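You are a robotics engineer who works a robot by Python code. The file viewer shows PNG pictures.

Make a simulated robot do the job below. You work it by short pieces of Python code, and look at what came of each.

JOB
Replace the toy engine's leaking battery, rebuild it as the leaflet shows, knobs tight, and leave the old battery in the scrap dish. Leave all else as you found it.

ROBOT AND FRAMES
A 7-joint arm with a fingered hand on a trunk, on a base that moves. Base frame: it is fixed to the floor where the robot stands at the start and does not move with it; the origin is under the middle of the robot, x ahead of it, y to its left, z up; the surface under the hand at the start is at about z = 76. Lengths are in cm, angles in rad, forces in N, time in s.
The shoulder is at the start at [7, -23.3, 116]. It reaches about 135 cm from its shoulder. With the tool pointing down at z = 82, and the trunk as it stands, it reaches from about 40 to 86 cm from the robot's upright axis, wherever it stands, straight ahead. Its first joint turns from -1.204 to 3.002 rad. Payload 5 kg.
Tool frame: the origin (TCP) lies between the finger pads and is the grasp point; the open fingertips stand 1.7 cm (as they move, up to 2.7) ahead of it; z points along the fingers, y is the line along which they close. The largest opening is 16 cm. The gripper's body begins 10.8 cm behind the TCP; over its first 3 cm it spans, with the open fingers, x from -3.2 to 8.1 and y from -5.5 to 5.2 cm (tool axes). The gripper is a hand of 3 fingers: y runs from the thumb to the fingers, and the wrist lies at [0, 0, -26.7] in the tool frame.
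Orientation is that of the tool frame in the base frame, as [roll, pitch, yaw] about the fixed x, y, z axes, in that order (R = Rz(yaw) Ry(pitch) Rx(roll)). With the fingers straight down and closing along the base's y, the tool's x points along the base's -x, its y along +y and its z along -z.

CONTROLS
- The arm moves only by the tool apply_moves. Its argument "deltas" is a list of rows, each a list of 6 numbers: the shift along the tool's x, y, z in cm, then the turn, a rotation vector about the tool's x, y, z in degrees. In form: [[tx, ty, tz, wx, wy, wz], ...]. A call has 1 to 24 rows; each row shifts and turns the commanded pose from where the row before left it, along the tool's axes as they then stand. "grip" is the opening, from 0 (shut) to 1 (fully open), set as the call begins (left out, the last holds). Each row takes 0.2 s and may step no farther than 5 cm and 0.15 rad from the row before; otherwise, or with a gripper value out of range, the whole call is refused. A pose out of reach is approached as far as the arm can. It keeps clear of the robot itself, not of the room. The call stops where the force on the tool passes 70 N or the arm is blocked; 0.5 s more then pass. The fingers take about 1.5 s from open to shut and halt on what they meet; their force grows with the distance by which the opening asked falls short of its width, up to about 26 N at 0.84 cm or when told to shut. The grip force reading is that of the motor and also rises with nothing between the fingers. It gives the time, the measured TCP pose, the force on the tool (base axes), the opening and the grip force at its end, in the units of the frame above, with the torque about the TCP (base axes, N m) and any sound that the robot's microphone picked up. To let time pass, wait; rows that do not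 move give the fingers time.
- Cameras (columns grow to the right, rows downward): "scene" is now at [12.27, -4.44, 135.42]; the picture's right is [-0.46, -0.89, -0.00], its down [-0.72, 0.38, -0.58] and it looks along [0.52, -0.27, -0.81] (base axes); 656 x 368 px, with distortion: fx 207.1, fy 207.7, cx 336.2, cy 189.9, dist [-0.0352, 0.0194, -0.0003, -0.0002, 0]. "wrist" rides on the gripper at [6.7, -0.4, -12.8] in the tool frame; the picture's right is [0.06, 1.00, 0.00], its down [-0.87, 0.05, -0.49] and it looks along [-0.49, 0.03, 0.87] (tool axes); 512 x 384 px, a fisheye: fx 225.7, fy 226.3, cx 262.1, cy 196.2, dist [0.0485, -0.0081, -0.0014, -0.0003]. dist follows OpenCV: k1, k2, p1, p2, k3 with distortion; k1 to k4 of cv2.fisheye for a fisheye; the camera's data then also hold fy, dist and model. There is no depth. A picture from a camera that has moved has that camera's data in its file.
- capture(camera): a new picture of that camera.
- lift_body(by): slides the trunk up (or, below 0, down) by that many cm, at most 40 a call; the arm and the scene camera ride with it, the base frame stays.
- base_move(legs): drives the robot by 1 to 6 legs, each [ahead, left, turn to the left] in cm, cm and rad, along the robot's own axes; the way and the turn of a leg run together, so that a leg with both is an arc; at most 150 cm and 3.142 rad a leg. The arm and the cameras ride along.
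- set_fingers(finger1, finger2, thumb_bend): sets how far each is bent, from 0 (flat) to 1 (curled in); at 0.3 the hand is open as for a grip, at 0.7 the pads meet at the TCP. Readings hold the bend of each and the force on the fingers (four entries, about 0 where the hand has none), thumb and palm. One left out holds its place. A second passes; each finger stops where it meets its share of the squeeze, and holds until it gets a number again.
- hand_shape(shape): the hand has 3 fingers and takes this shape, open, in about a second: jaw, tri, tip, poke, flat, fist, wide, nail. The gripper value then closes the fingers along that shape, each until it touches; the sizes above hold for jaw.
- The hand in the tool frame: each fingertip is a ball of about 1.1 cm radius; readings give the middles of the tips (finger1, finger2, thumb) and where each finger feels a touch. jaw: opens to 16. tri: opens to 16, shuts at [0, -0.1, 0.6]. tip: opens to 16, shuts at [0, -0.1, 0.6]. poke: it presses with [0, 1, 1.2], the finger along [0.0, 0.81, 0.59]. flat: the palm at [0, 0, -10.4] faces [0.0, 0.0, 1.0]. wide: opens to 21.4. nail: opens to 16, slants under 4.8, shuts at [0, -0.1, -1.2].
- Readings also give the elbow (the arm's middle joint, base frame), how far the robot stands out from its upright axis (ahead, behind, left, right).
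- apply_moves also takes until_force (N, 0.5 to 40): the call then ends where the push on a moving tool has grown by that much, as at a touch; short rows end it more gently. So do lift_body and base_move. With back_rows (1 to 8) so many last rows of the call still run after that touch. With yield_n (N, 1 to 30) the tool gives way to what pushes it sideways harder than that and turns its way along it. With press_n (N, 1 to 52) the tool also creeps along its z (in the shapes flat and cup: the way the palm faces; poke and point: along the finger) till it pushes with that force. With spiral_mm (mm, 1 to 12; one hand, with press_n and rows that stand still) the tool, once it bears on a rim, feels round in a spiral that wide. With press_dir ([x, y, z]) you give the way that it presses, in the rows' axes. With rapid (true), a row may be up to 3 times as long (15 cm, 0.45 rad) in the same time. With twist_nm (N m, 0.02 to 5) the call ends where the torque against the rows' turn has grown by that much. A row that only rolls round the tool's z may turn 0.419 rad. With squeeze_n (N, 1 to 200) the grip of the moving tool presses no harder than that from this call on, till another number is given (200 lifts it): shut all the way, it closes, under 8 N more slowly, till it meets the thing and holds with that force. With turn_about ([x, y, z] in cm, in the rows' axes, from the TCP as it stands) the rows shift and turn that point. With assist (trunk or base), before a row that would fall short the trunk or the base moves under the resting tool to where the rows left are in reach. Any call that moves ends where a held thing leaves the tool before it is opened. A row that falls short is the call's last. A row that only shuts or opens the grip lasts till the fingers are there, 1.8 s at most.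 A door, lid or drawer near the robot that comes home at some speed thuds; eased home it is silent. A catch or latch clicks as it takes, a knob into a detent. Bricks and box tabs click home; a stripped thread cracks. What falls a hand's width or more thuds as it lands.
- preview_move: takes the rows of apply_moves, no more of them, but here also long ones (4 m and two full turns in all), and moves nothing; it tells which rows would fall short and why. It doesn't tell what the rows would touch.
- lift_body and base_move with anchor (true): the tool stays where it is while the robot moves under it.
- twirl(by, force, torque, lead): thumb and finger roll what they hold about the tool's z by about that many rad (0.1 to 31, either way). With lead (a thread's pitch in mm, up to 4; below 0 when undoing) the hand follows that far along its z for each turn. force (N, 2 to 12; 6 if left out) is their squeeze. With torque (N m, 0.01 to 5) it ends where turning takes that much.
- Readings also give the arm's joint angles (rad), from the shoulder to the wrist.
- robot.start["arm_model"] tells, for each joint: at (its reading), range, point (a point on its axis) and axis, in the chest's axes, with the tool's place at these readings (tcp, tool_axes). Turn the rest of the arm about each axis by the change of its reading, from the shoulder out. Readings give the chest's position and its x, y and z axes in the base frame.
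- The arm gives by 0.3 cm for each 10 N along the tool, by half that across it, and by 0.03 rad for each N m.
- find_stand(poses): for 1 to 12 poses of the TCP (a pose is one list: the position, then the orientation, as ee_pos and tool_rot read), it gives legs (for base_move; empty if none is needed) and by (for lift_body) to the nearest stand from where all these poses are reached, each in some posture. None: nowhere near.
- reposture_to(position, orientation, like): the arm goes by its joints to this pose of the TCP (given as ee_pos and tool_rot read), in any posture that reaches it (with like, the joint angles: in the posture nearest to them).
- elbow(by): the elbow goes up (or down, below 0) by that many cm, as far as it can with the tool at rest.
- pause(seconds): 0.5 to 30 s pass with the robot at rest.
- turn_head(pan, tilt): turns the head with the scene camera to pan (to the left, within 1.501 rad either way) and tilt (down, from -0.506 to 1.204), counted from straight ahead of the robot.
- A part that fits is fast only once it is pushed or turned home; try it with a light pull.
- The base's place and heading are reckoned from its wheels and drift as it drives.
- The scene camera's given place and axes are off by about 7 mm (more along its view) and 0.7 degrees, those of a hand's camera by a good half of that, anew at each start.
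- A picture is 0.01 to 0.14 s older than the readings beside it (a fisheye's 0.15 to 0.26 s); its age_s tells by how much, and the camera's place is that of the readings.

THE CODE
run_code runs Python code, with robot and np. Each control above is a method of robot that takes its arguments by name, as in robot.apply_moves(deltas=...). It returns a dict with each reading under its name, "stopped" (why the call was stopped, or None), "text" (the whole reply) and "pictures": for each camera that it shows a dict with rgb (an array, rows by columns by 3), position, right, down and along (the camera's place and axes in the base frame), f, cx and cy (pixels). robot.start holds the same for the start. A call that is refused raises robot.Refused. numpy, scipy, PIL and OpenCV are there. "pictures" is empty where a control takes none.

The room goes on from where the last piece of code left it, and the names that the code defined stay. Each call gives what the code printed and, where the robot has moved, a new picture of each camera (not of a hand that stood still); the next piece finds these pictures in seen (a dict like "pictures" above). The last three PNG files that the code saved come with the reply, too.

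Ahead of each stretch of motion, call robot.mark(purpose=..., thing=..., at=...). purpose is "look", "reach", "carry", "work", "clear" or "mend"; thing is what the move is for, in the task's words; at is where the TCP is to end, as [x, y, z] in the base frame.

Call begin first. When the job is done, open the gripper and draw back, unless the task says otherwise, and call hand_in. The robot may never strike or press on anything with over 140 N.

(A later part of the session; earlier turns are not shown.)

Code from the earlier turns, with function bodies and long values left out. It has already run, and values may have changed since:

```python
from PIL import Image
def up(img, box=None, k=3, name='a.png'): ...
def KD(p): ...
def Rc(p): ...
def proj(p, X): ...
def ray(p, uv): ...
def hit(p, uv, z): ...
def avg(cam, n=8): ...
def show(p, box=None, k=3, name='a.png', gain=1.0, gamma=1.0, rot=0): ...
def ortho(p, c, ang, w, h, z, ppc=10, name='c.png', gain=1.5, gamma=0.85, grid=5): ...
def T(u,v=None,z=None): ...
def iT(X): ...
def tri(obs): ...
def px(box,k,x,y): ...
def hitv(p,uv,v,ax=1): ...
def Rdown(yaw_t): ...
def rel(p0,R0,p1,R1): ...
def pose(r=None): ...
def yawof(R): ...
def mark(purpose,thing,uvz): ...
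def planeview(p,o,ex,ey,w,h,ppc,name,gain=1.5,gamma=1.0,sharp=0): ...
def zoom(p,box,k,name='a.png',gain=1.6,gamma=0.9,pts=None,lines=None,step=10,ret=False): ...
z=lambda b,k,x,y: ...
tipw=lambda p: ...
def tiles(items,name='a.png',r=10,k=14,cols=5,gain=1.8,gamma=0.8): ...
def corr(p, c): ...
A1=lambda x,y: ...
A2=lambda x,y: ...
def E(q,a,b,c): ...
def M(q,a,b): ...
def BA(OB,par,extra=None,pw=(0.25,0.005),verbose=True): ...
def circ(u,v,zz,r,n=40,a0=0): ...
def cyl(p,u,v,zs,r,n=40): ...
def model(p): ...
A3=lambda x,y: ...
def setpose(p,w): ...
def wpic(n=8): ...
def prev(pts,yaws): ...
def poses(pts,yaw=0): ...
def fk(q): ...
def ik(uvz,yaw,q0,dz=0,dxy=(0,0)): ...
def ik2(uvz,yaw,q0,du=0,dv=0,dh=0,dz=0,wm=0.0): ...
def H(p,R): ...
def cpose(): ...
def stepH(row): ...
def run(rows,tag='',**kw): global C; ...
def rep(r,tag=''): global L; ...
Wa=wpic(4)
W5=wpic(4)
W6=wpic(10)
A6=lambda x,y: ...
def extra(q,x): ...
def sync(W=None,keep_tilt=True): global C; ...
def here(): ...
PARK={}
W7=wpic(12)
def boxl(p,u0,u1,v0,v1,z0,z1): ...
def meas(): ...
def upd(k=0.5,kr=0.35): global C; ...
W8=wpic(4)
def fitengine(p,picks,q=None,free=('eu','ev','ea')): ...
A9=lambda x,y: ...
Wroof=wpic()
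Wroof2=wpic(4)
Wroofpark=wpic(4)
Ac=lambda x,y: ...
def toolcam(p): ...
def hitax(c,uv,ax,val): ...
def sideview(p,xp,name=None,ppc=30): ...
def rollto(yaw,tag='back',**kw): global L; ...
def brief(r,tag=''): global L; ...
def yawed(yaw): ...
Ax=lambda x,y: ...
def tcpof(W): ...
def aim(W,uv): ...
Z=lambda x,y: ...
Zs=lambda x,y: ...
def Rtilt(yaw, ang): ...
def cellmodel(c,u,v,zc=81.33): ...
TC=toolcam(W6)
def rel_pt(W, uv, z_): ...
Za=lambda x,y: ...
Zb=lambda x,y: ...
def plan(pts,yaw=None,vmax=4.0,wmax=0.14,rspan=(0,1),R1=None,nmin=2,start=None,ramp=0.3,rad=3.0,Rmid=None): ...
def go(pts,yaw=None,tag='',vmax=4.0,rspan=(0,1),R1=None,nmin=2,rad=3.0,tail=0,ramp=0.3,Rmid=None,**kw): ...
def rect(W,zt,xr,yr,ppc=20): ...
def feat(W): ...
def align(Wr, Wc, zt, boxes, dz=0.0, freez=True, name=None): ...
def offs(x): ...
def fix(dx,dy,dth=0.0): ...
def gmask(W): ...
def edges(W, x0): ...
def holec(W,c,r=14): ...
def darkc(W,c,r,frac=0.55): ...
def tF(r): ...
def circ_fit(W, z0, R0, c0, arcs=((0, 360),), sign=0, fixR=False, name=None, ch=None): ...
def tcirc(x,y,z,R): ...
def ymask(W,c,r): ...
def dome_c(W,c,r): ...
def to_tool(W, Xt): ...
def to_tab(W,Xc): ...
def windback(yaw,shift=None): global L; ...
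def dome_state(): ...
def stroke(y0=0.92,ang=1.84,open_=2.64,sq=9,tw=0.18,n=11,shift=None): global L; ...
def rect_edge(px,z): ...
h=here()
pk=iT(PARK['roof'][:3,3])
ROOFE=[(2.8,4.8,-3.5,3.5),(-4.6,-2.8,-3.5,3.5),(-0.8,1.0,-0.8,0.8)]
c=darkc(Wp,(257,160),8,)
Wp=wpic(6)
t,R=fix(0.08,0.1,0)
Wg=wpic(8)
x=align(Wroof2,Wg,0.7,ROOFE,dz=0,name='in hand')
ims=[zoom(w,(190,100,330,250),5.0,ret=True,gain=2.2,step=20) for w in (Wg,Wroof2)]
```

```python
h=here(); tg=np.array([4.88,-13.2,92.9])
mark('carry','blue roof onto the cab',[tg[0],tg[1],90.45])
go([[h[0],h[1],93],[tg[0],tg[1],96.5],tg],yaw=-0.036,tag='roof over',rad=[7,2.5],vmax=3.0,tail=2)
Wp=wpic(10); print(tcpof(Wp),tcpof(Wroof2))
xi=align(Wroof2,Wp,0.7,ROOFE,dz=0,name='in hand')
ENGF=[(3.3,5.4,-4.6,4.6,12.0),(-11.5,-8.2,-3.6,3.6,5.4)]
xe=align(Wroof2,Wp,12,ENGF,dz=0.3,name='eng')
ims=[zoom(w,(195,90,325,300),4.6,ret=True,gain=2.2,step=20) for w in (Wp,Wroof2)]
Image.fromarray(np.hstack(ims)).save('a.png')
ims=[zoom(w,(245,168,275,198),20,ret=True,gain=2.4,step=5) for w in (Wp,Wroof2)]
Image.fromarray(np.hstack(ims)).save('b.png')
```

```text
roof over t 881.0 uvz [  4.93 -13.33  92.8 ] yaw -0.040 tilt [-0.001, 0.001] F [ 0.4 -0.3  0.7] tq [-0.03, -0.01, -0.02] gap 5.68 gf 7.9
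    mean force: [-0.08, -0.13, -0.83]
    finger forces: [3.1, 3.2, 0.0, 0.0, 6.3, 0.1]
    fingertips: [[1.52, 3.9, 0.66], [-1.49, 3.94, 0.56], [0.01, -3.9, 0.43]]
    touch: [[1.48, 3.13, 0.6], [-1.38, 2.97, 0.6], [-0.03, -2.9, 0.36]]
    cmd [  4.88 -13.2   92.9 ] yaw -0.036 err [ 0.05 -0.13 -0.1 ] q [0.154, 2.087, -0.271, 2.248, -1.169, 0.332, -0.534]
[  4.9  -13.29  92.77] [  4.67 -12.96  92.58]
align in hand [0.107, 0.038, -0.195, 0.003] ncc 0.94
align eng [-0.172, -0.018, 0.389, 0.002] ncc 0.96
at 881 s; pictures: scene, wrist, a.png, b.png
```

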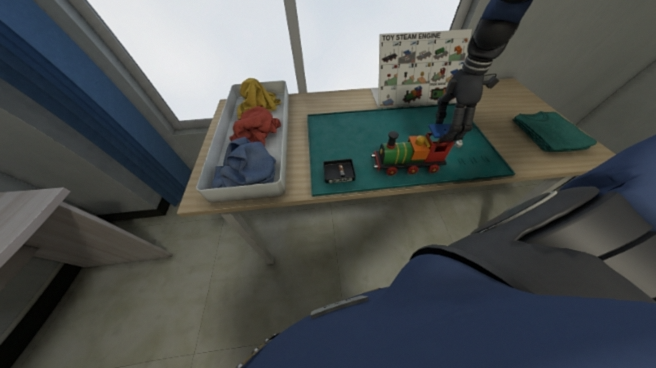

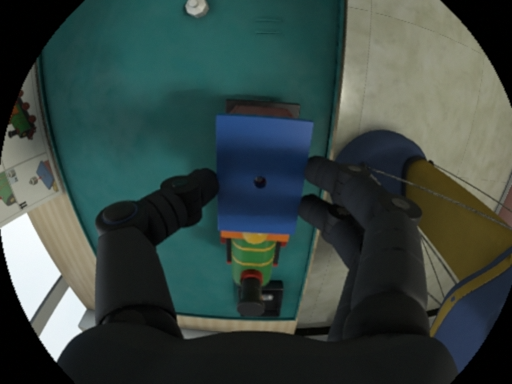

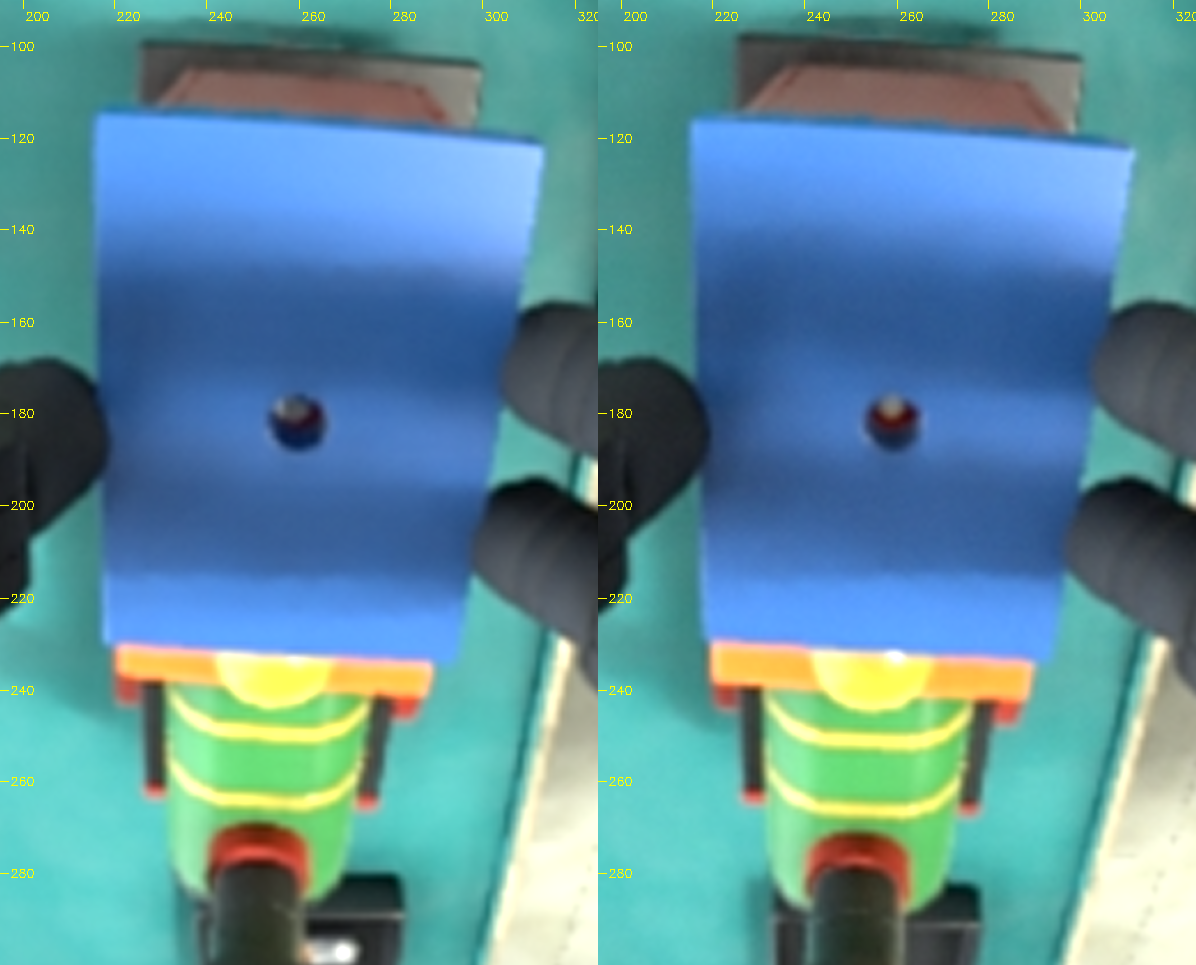

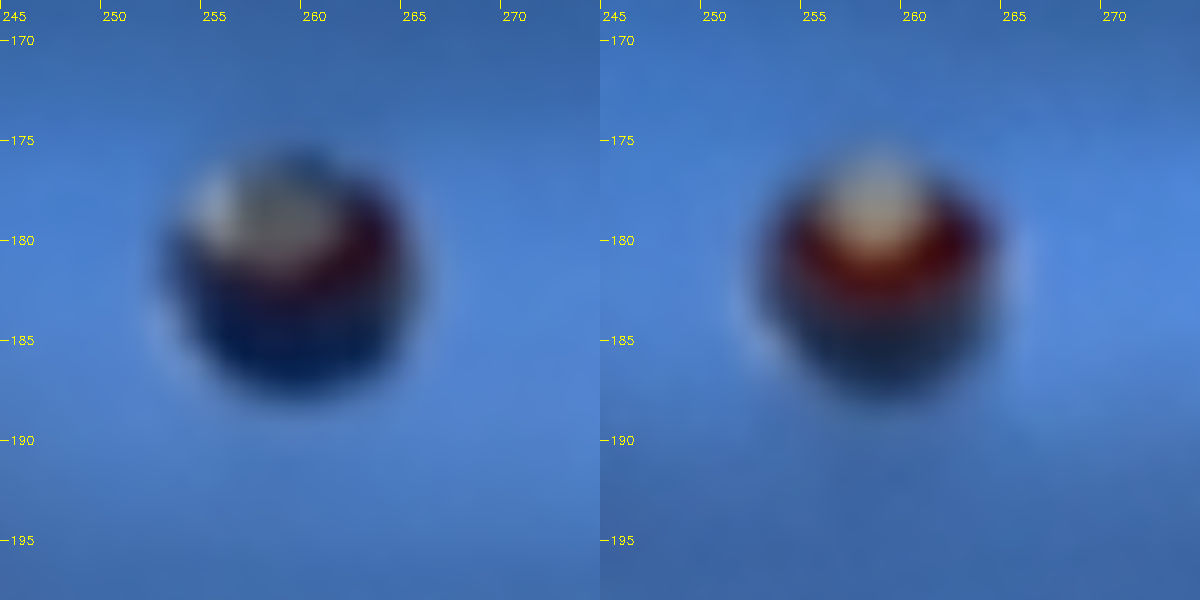

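```python
ENGF0=[(3.3,5.4,-4.6,4.6,9.9),(-11.5,-8.2,-3.6,3.6,3.3)]
x1=align(Wroof,Wp,10,ENGF0,dz=2.4,name='eng vs seated'); x2=align(Wroof,Wp,0.7,[(2.8,4.8,-3.5,3.5),(-4.6,-2.8,-3.5,3.5)],dz=-0.1,name='roof vs seated')
print('tip',hitax(TC,[258.8,179.2],2,1.95),'hole',hitax(TC,[259.7,182],2,0.55))
upd(0.5,0.3)
t,R=fix(-0.27,-0.06,0); t[2]=92.45
go([t],R1=R,tag='adj',until_force=3,nmin=3,tail=2)
Wp=wpic(10); print(tcpof(Wp))
xe=align(Wroof2,Wp,12,ENGF,dz=0.0,name='eng'); x1=align(Wroof,Wp,10,ENGF0,dz=2.0,name='eng vs seated')
ims=[zoom(w,(245,168,275,198),18,ret=True,gain=2.4,step=5) for w in (Wp,Wroof2,Wroof)]
Image.fromarray(np.hstack(ims)).save('b.png')
```

```text
align eng vs seated [-0.125, -0.033, 2.235, 0.005] ncc 0.85
align roof vs seated [0.101, 0.104, -0.14, -0.004] ncc 0.64
tip [-0.13 -0.08  1.95] hole [ 0.34 -0.03  0.55]
adj t 882.1 uvz [  4.72 -13.12  92.36] yaw -0.040 tilt [-0.003, 0.001] F [-0.5 -0.2  0. ] tq [0.05, -0.03, -0.03] gap 5.68 gf 7.7
    mean force: [-0.13, 0.37, -0.45]
    finger forces: [3.1, 3.2, 0.0, 0.0, 6.4, 0.0]
    fingertips: [[1.52, 3.9, 0.66], [-1.49, 3.94, 0.56], [0.01, -3.9, 0.43]]
    touch: [[1.56, 3.08, 0.62], [-1.42, 3.02, 0.63], [-0.01, -2.89, 0.36]]
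    cmd [  4.64 -13.19  92.45] yaw -0.037 err [ 0.08  0.07 -0.09] q [0.141, 2.082, -0.262, 2.246, -1.168, 0.325, -0.531]
[  4.69 -13.08  92.4 ]
align eng [0.088, 0.203, 0.102, 0.005] ncc 0.95
align eng vs seated [0.146, 0.182, 1.931, 0.007] ncc 0.83
at 882 s; pictures: scene, wrist, b.png
```

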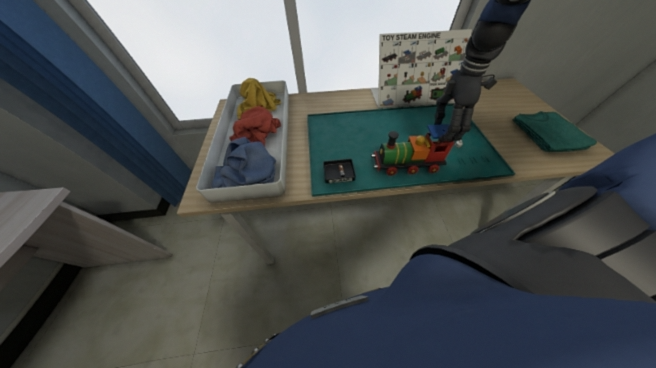

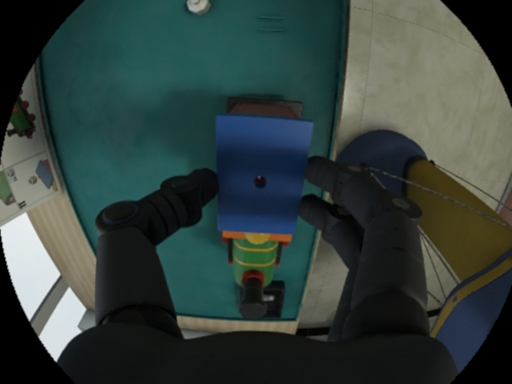

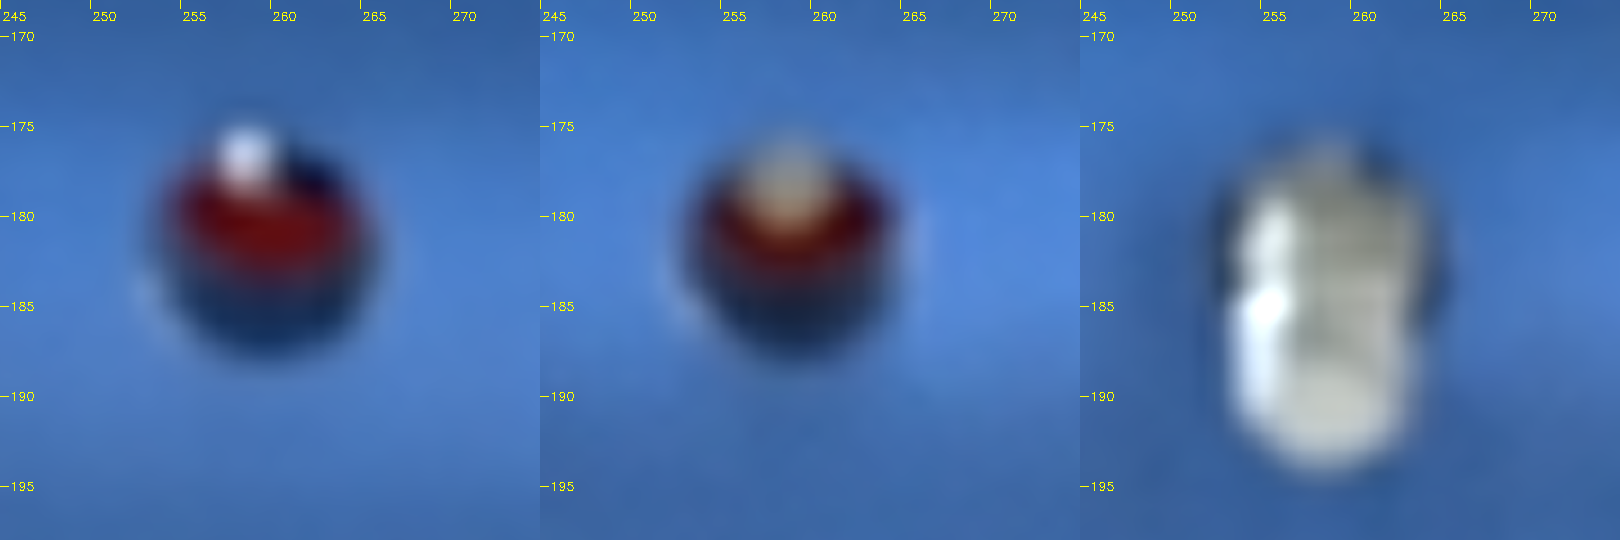

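```python
t,R=fix(0.02,0.08,0)
r=go([[t[0],t[1],92.25],[t[0],t[1],90.0]],R1=R,tag='roof down',until_force=3,vmax=0.25,rad=0.1)
L=robot.pause(seconds=0.5); print(L['mean force'])
Wp=wpic(10); print(tcpof(Wp))
x1=align(Wroof,Wp,10,ENGF0,dz=tcpof(Wp)[2]-90.5,name='eng vs seated'); x2=align(Wroof,Wp,0.7,[(2.8,4.8,-3.5,3.5),(-4.6,-2.8,-3.5,3.5)],dz=-0.1,name='roof vs seated')
ims=[zoom(w,(195,90,325,300),4.6,ret=True,gain=2.2,step=20) for w in (Wp,Wroof)]
Image.fromarray(np.hstack(ims)).save('a.png')
```

```text
roof down t 885.1 uvz [  4.84 -13.25  90.34] yaw -0.040 tilt [-0.003, 0.001] F [-1.9  0.1 -0.6] tq [-0.01, 0.05, 0.02] gap 5.65 gf 8.0
    finger forces: [3.2, 3.4, 0.0, 0.0, 6.7, 0.1]
    fingertips: [[1.52, 3.9, 0.66], [-1.49, 3.94, 0.56], [0.01, -3.9, 0.43]]
    touch: [[1.49, 3.18, 0.65], [-1.57, 3.05, 0.62], [-0.01, -2.92, 0.35]]
    stopped in row 12: the force on the tool changed by as much as was asked; the commanded pose now lies on the row's line, as far along as the tool got
    cmd [  4.66 -13.27  90.34] yaw -0.037 err [0.19 0.02 0.  ] q [0.129, 2.056, -0.283, 2.251, -1.155, 0.283, -0.529]
[1.41, 2.02, 0.65]
[  4.82 -13.23  90.35]
align eng vs seated [0.05, -0.016, -0.135, 0.004] ncc 0.96
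align roof vs seated [0.077, 0.039, -0.201, 0.001] ncc 0.97
at 886 s; pictures: scene, wrist, a.png
```

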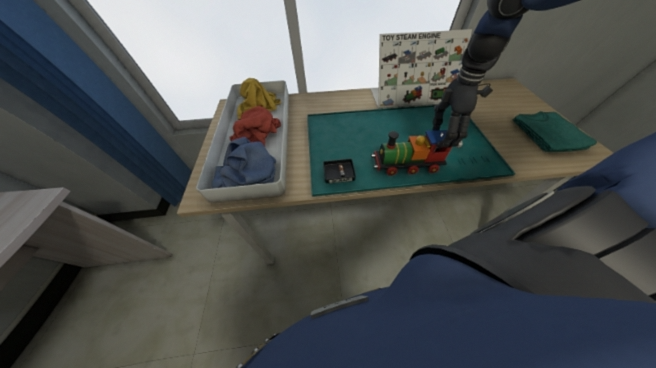

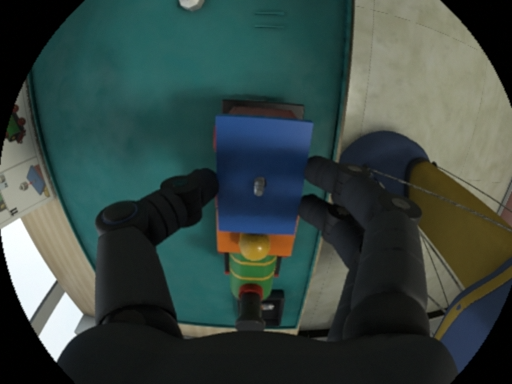

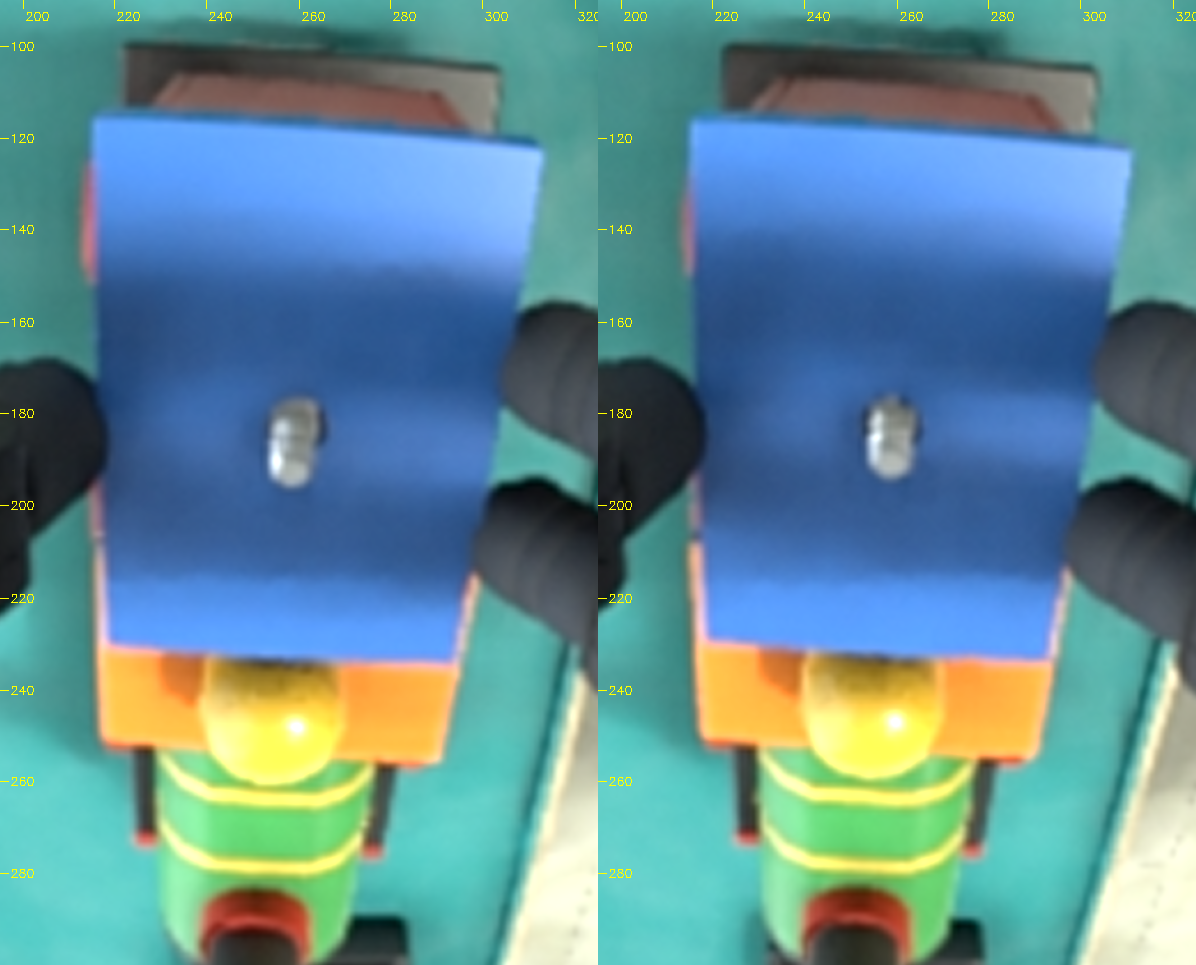

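```python
h=here(); Wroofseat=Wp
mark('clear','blue roof',[h[0],h[1],94])
run([[0]*6]*1,'open',grip=0.46)
Wroofdone=wpic(6)
go([[h[0],h[1],94.0],[h[0]+2.5,h[1]+1.2,94.2]],tag='up',rad=1.5,ramp=0.25)
print(PARK['whistle'])
mark('reach','whistle',[21.1,-5.3,78.46])
go([[21.1,-5.3,93],[21.1,-5.3,82.2]],yaw=0.35,tag='to whistle',grip=0.26,rad=6,rspan=(0.0,0.85),tail=2)
Wp=wpic(8); print(tcpof(Wp),tcpof(W8),tcpof(W7))
ims=[zoom(w,(215,130,305,225),6.0,ret=True,gain=1.6,step=10) for w in (Wp,W8,W7)]
Image.fromarray(np.hstack(ims)).save('a.png')
ims=[zoom(w,(215,130,305,225),6.0,ret=True,gain=1.6,step=10) for w in (Wa,W5,W6)]
Image.fromarray(np.hstack(ims)).save('b.png'); print([w['tips'].tolist() for w in (Wa,W5,W6,W7)])
```

```text
open t 886.8 uvz [  4.9  -13.26  90.33] yaw -0.040 tilt [-0.003, 0.001] F [ 0.1 -0.3 -1.1] tq [0.0, 0.01, -0.02] gap 7.33 gf 0.0
    mean force: [0.53, 0.95, 0.35]
    finger forces: [0.1, 0.0, 0.0, 0.0, 0.0, 0.1]
    fingertips: [[1.4, 4.71, 0.61], [-1.55, 4.69, 0.61], [0.06, -4.88, 0.5]]
    cmd [  4.66 -13.27  90.34] yaw -0.037 err [ 0.24  0.01 -0.01] q [0.131, 2.056, -0.284, 2.253, -1.155, 0.283, -0.529]
up t 887.7 uvz [  7.25 -12.03  94.05] yaw -0.038 tilt [-0.005, 0.001] F [-0.9  0.7  1.1] tq [0.0, 0.02, -0.03] gap 7.34 gf 0.2
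    finger forces: [0.1, 0.0, 0.0, 0.0, 0.0, 0.0]
    fingertips: [[1.4, 4.71, 0.61], [-1.55, 4.69, 0.61], [0.06, -4.88, 0.5]]
    cmd [  7.16 -12.07  94.2 ] yaw -0.037 err [ 0.1   0.05 -0.15] q [0.185, 2.101, -0.304, 2.196, -1.178, 0.363, -0.602]
(array([21.06, -5.31, 78.46]), np.float64(0.3541376706290861))
to whistle t 890.1 uvz [21.1  -5.32 82.07] yaw 0.349 tilt [-0.002, -0.001] F [-0.3 -0.6  0.3] tq [-0.01, 0.01, 0.01] gap 4.27 gf 0.0
    mean force: [0.1, 0.04, -0.67]
    finger forces: [0.0, 0.0, 0.1, 0.1, 0.1, 0.1]
    fingertips: [[1.55, 3.08, 0.6], [-1.51, 3.06, 0.57], [0.03, -3.24, 0.53]]
    cmd [21.1 -5.3 82.2] yaw 0.350 err [ 0.   -0.02 -0.13] q [0.087, 2.0, -0.522, 1.892, -1.038, 0.274, -1.293]
[21.15 -5.34 82.07] [20.98 -5.37 81.89] [21.03 -5.33 78.44]
[[[1.45, 2.75, 0.55], [-1.45, 2.69, 0.58], [0.03, -2.93, 0.5]], [[1.43, 2.52, 0.63], [-1.52, 2.37, 0.66], [-0.04, -2.5, 0.48]], [[1.52, 1.43, 0.67], [-1.5, 1.38, 0.64], [0.0, -2.1, 0.51]], [[1.53, 1.29, 0.63], [-1.55, 1.3, 0.62], [0.04, -1.95, 0.39]]]
at 890 s; pictures: scene, wrist, a.png, b.png
```

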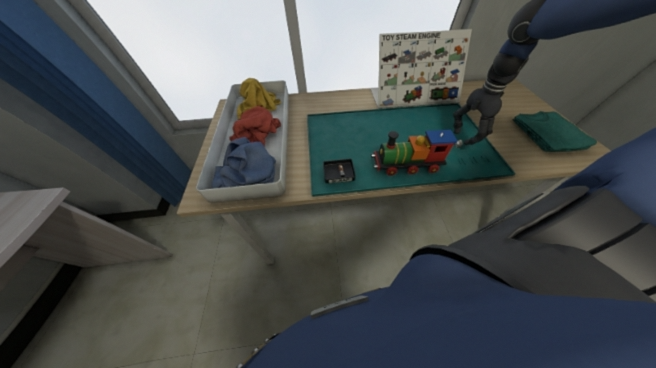

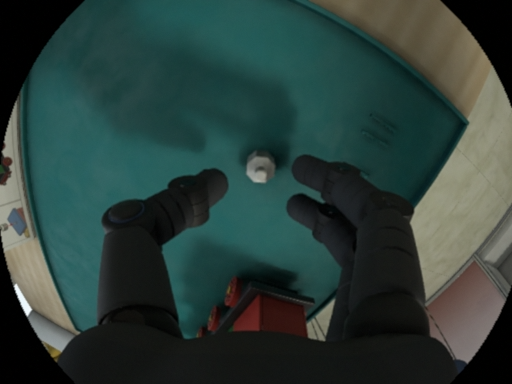

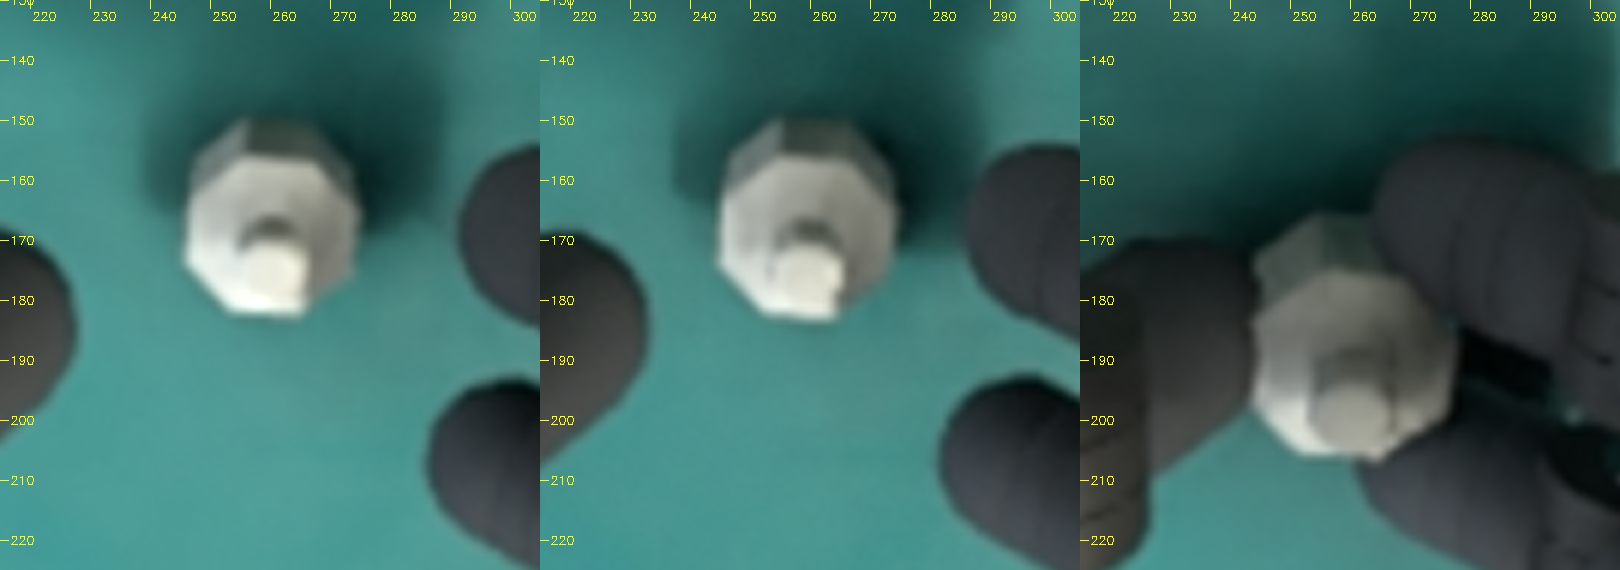

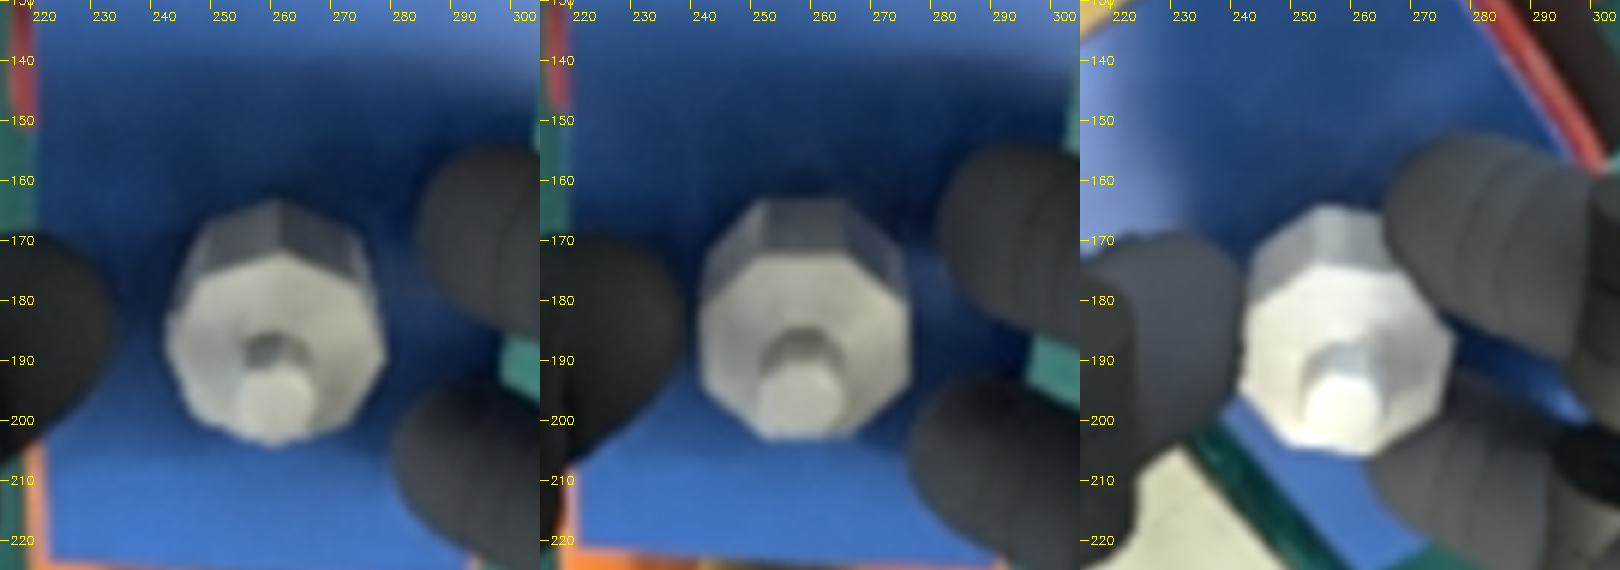

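```python
p1=hitax(TC,[260.3,169.6],2,3.7); print(p1,hitax(TC,[260.3,190.5],2,0.1))
upd(0.5,0.2)
t,R=fix(p1[0]+0.05,p1[1]+0.0,0.03)
r=go([[t[0],t[1],80.5],[t[0],t[1],78.52]],R1=R,tag='down',until_force=3,vmax=0.8,rad=1,rspan=(0,0.5))
r=run([[0]*6]*8,'grip',grip=0,squeeze_n=8)
Wg=wpic(8)
ims=[zoom(w,(225,145,295,220),9.0,ret=True,gain=1.8,step=10) for w in (Wg,W7)]
Image.fromarray(np.hstack(ims)).save('a.png')
```

```text
[-0.09  0.01  3.7 ] [-0.07  0.04  0.1 ]
down t 892.1 uvz [21.12 -5.4  78.37] yaw 0.316 tilt [-0.004, 0.002] F [0.3 0.4 0.1] tq [0.0, 0.01, -0.02] gap 4.27 gf 0.1
    finger forces: [0.1, 0.0, 0.0, 0.0, 0.0, 0.0]
    fingertips: [[1.55, 3.08, 0.6], [-1.51, 3.06, 0.57], [0.03, -3.24, 0.53]]
    cmd [21.06 -5.33 78.52] yaw 0.320 err [ 0.06 -0.07 -0.15] q [0.07, 1.957, -0.538, 1.885, -1.016, 0.225, -1.265]
grip t 895.2 uvz [21.12 -5.4  78.38] yaw 0.316 tilt [-0.004, 0.002] F [-0.1  0.2  0.2] tq [-0.03, -0.02, 0.01] gap 1.51 gf 7.0
    mean force: [-0.02, -0.11, 0.16]
    finger forces: [2.1, 3.2, 0.1, 0.0, 5.4, 0.1]
    fingertips: [[1.5, 1.71, 0.61], [-1.51, 1.65, 0.62], [-0.01, -1.74, 0.36]]
    touch: [[0.93, 1.1, 0.37], [-0.84, 1.04, 0.4], [-0.14, -0.88, 0.21]]
    cmd [21.06 -5.33 78.52] yaw 0.320 err [ 0.06 -0.07 -0.14] q [0.07, 1.957, -0.538, 1.885, -1.016, 0.225, -1.265]
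at 895 s; pictures: scene, wrist, a.png
```

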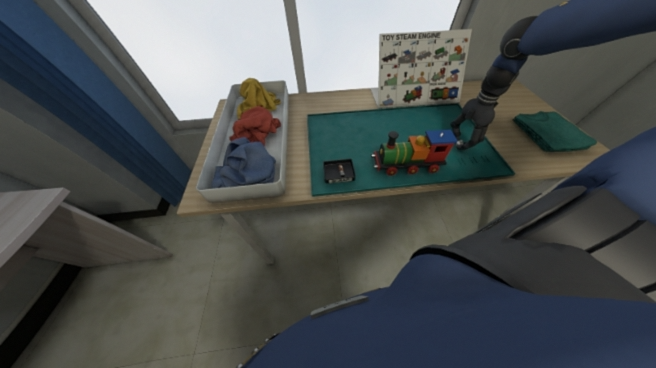

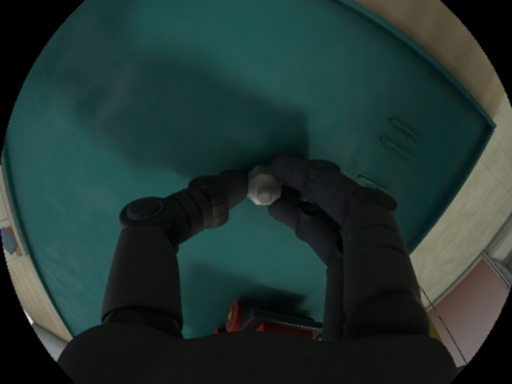

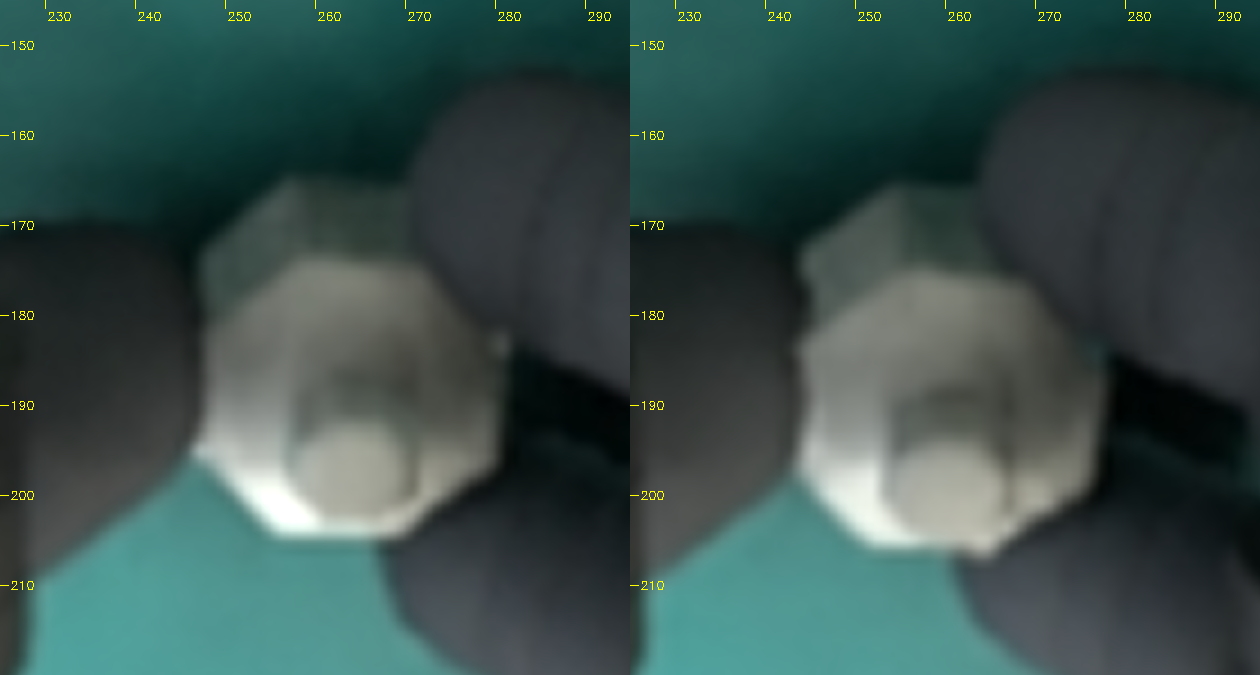

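```python
h=here(); tg=np.array([5.08,-12.92,95.0])
mark('carry','whistle onto the rear rod',[tg[0],tg[1],92.3])
go([[h[0],h[1],95],[tg[0],tg[1],97.5],tg],yaw=-0.036,tag='whistle over',rad=[7,2.0],vmax=3.0,tail=2)
Wp=wpic(10); print(tcpof(Wp)); Ww_a=Wp
zoom(Wp,(205,110,315,225),9.0,gain=1.9,step=10)
```

```text
whistle over t 898.7 uvz [  5.15 -13.06  95.  ] yaw -0.035 tilt [-0.005, -0.0] F [0.9 0.2 0.2] tq [-0.03, 0.0, 0.01] gap 1.55 gf 8.2
    mean force: [-0.14, -0.59, -0.2]
    finger forces: [2.6, 3.1, 0.0, 0.0, 5.6, 0.0]
    fingertips: [[1.5, 1.71, 0.61], [-1.51, 1.65, 0.62], [-0.01, -1.74, 0.36]]
    touch: [[0.92, 1.07, 0.39], [-0.92, 1.08, 0.45], [-0.09, -0.97, 0.21]]
    cmd [  5.08 -12.92  95.  ] yaw -0.036 err [ 0.07 -0.14  0.  ] q [0.173, 2.105, -0.255, 2.232, -1.19, 0.375, -0.555]
[  5.13 -13.04  95.02]
at 899 s; pictures: scene, wrist, a.png
```

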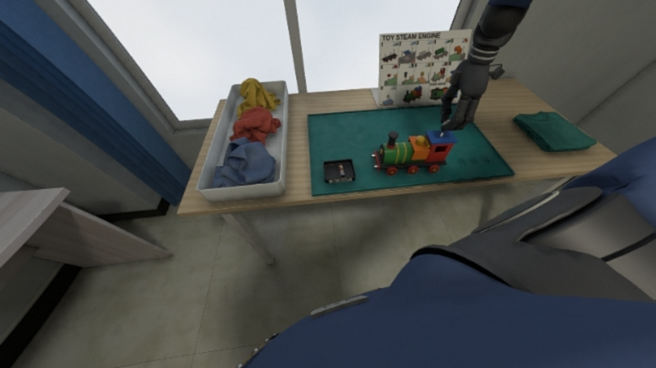

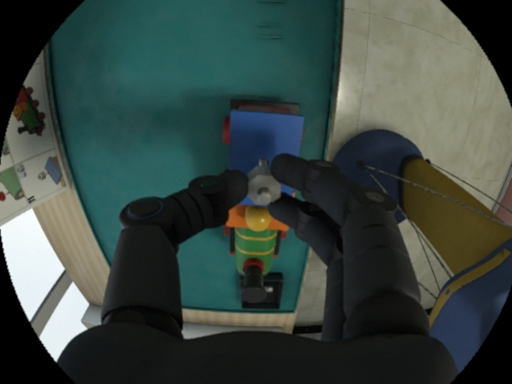

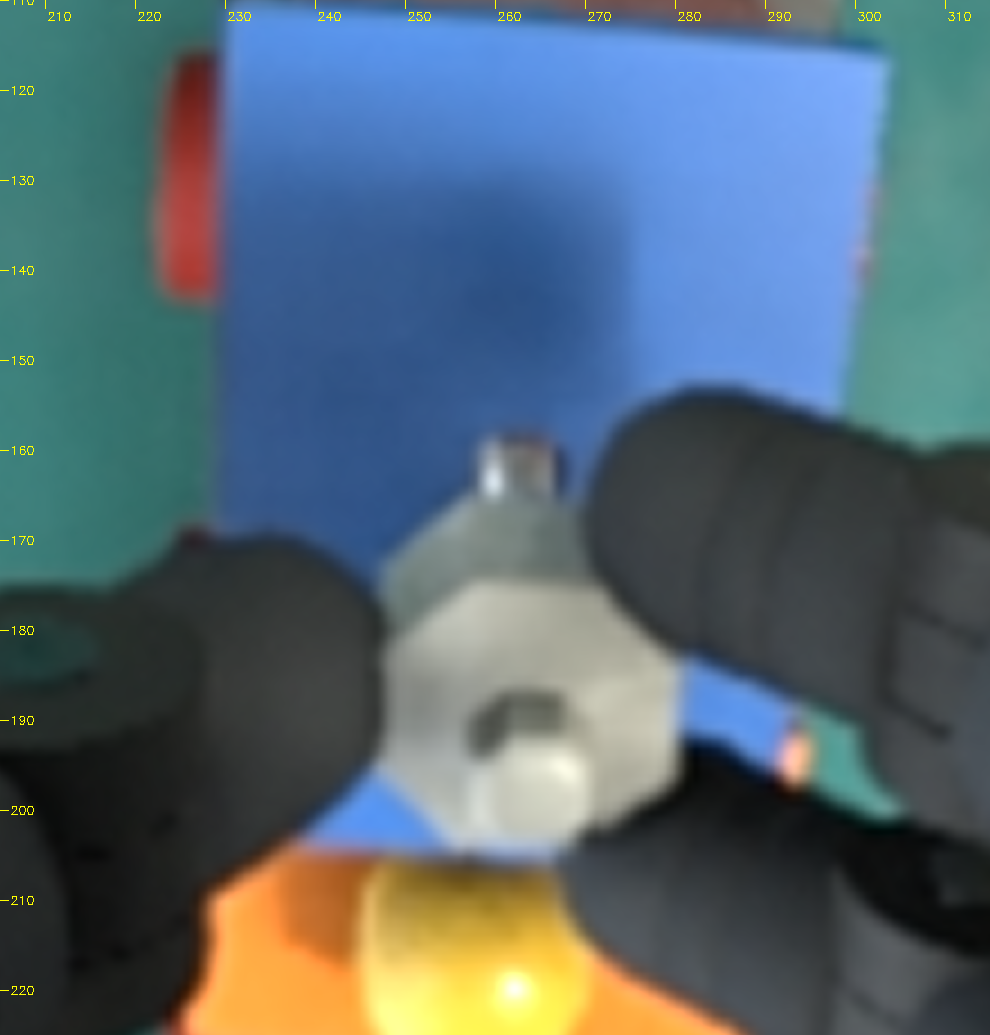

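```python
rb=hitax(TC,[262.5,162.0],2,5.17); wc=hitax(TC,[263.8,189.3],2,0.1); wf=hitax(TC,[[257.5,164.7],[247.2,173]],2,1.93); wt=hitax(TC,[[258,174],[247.8,182]],2,0.1)
print(rb,wc,wf,wt)
WF=np.array([wc[0]+(wf-wt)[:,0].mean(),wc[1]+(wf-wt)[:,1].mean(),1.93]); print(WF)
upd(0.5,0.2)
t,R=fix(rb[0]-WF[0],rb[1]-WF[1],0); t[2]=93.4
go([t],R1=R,tag='adj',until_force=3,vmax=0.6,tail=2)
Wp=wpic(10); print(tcpof(Wp))
ENGW=[(1.2,4.8,-3.5,3.5,5.17),(0.3,1.2,-3.5,-1.3,5.17)]
xe=align(Ww_a,Wp,5.17,ENGW,dz=tcpof(Wp)[2]-95.02,name='roof'); e=rb+xe[:3]-WF; print('shift',e)
```

```text
[0.01 0.18 5.17] [0.04 0.27 0.1 ] [[ 1.03 -0.25  1.93]
 [ 0.33 -0.96  1.93]] [[ 1.12 -0.18  0.1 ]
 [ 0.5  -0.81  0.1 ]]
[-0.1   0.16  1.93]
adj t 900.1 uvz [  5.18 -13.03  93.23] yaw -0.034 tilt [-0.004, -0.0] F [-0.9 -0.2 -0.3] tq [-0.01, 0.01, 0.0] gap 1.55 gf 7.5
    mean force: [-0.55, -0.24, 0.05]
    finger forces: [2.6, 3.2, 0.0, 0.1, 5.7, 0.1]
    fingertips: [[1.47, 1.76, 0.54], [-1.51, 1.65, 0.62], [-0.01, -1.74, 0.36]]
    touch: [[0.97, 1.19, 0.35], [-0.93, 1.09, 0.35], [-0.08, -0.92, 0.25]]
    cmd [  5.22 -13.01  93.4 ] yaw -0.036 err [-0.04 -0.02 -0.17] q [0.161, 2.086, -0.267, 2.232, -1.182, 0.344, -0.555]
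[  5.16 -13.    93.24]
align roof [-0.104, 0.08, -1.293, 0.005] ncc 0.80
shift [0.   0.09 1.95]
at 900 s; pictures: scene, wrist
```

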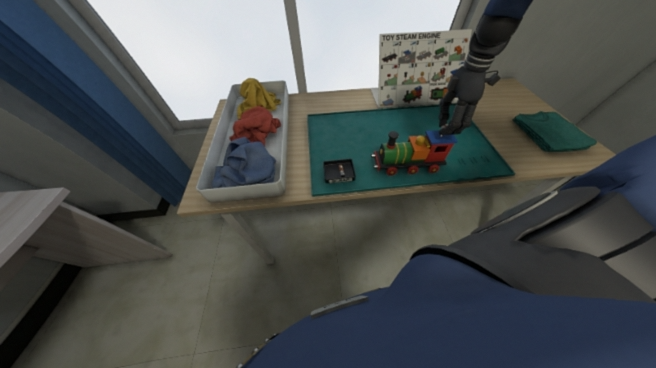

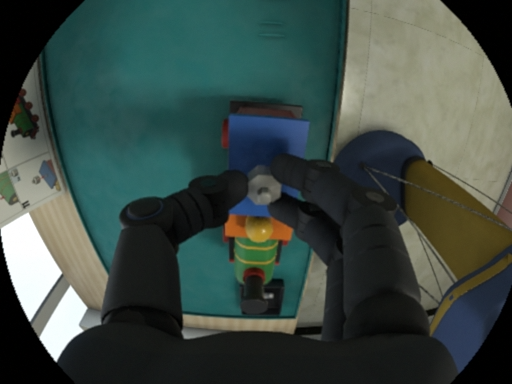

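```python
ENGW2=[(3.2,4.8,-3.7,3.7,5.17),(-9.5,-4.3,-3.8,0.5,7.85)]
xe=align(Ww_a,Wp,5.17,ENGW2,dz=-1.7,name='roof+tank'); print(rb+xe[:3])
ims=[zoom(w,(215,100,320,230),6.5,ret=True,gain=1.9,step=10) for w in (Wp,Ww_a)]
Image.fromarray(np.hstack(ims)).save('a.png')
```

```text
align roof+tank [-0.037, 0.11, -1.788, 0.008] ncc 0.60
[-0.03  0.29  3.38]
at 900 s; pictures: a.png
```

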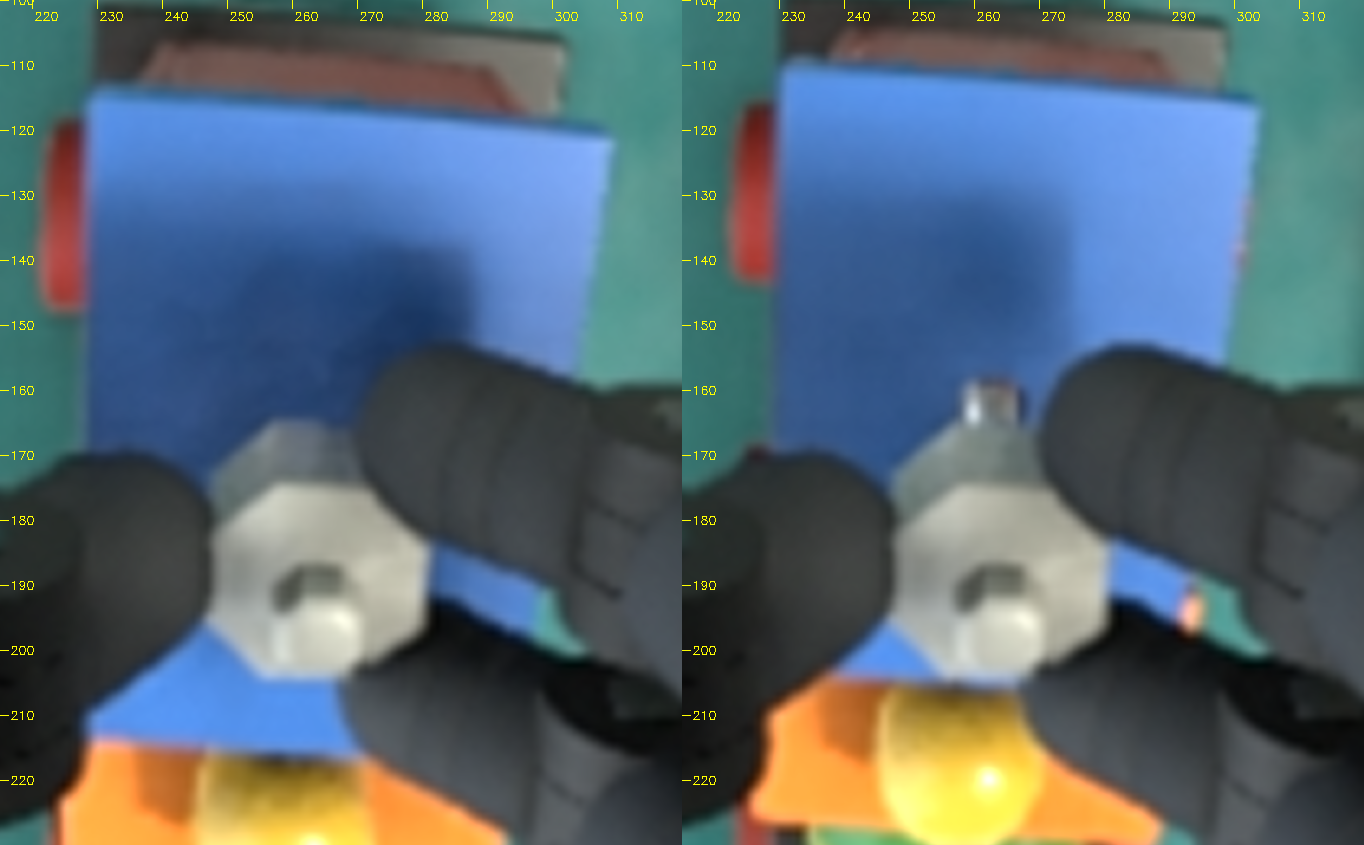

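```python
t,R=fix(0.0,0.04,0)
r=go([[t[0],t[1],91.9]],R1=R,tag='whistle down',until_force=3,vmax=0.2)
L=robot.pause(seconds=0.5); print(L['mean force'])
Wp=wpic(10); print(tcpof(Wp))
xe=align(Ww_a,Wp,5.17,ENGW2,dz=tcpof(Wp)[2]-95.02,name='roof+tank'); print(rb+xe[:3])
ims=[zoom(w,(215,100,320,230),6.5,ret=True,gain=1.9,step=10) for w in (Wp,Wa)]
Image.fromarray(np.hstack(ims)).save('a.png')
```

```text
whistle down t 901.8 uvz [  5.15 -12.91  92.77] yaw -0.034 tilt [-0.004, -0.0] F [0.1 0.3 0. ] tq [0.0, 0.02, 0.03] gap 1.56 gf 8.1
    finger forces: [3.1, 3.7, 0.0, 0.0, 5.9, 0.0]
    fingertips: [[1.47, 1.61, 0.49], [-1.51, 1.65, 0.62], [-0.01, -1.74, 0.36]]
    touch: [[0.9, 1.12, 0.45], [-0.83, 1.08, 0.33], [-0.02, -0.91, 0.22]]
    stopped in row 6: the force on the tool changed by as much as was asked; the commanded pose now lies on the row's line, as far along as the tool got
    cmd [  5.22 -13.02  92.77] yaw -0.036 err [-0.07  0.11 -0.  ] q [0.15, 2.089, -0.274, 2.234, -1.168, 0.339, -0.552]
[0.0, -0.12, 0.46]
[  5.18 -12.88  92.81]
align roof+tank [-0.031, 0.133, -2.281, 0.012] ncc 0.60
[-0.02  0.31  2.89]
at 902 s; pictures: scene, wrist, a.png
```

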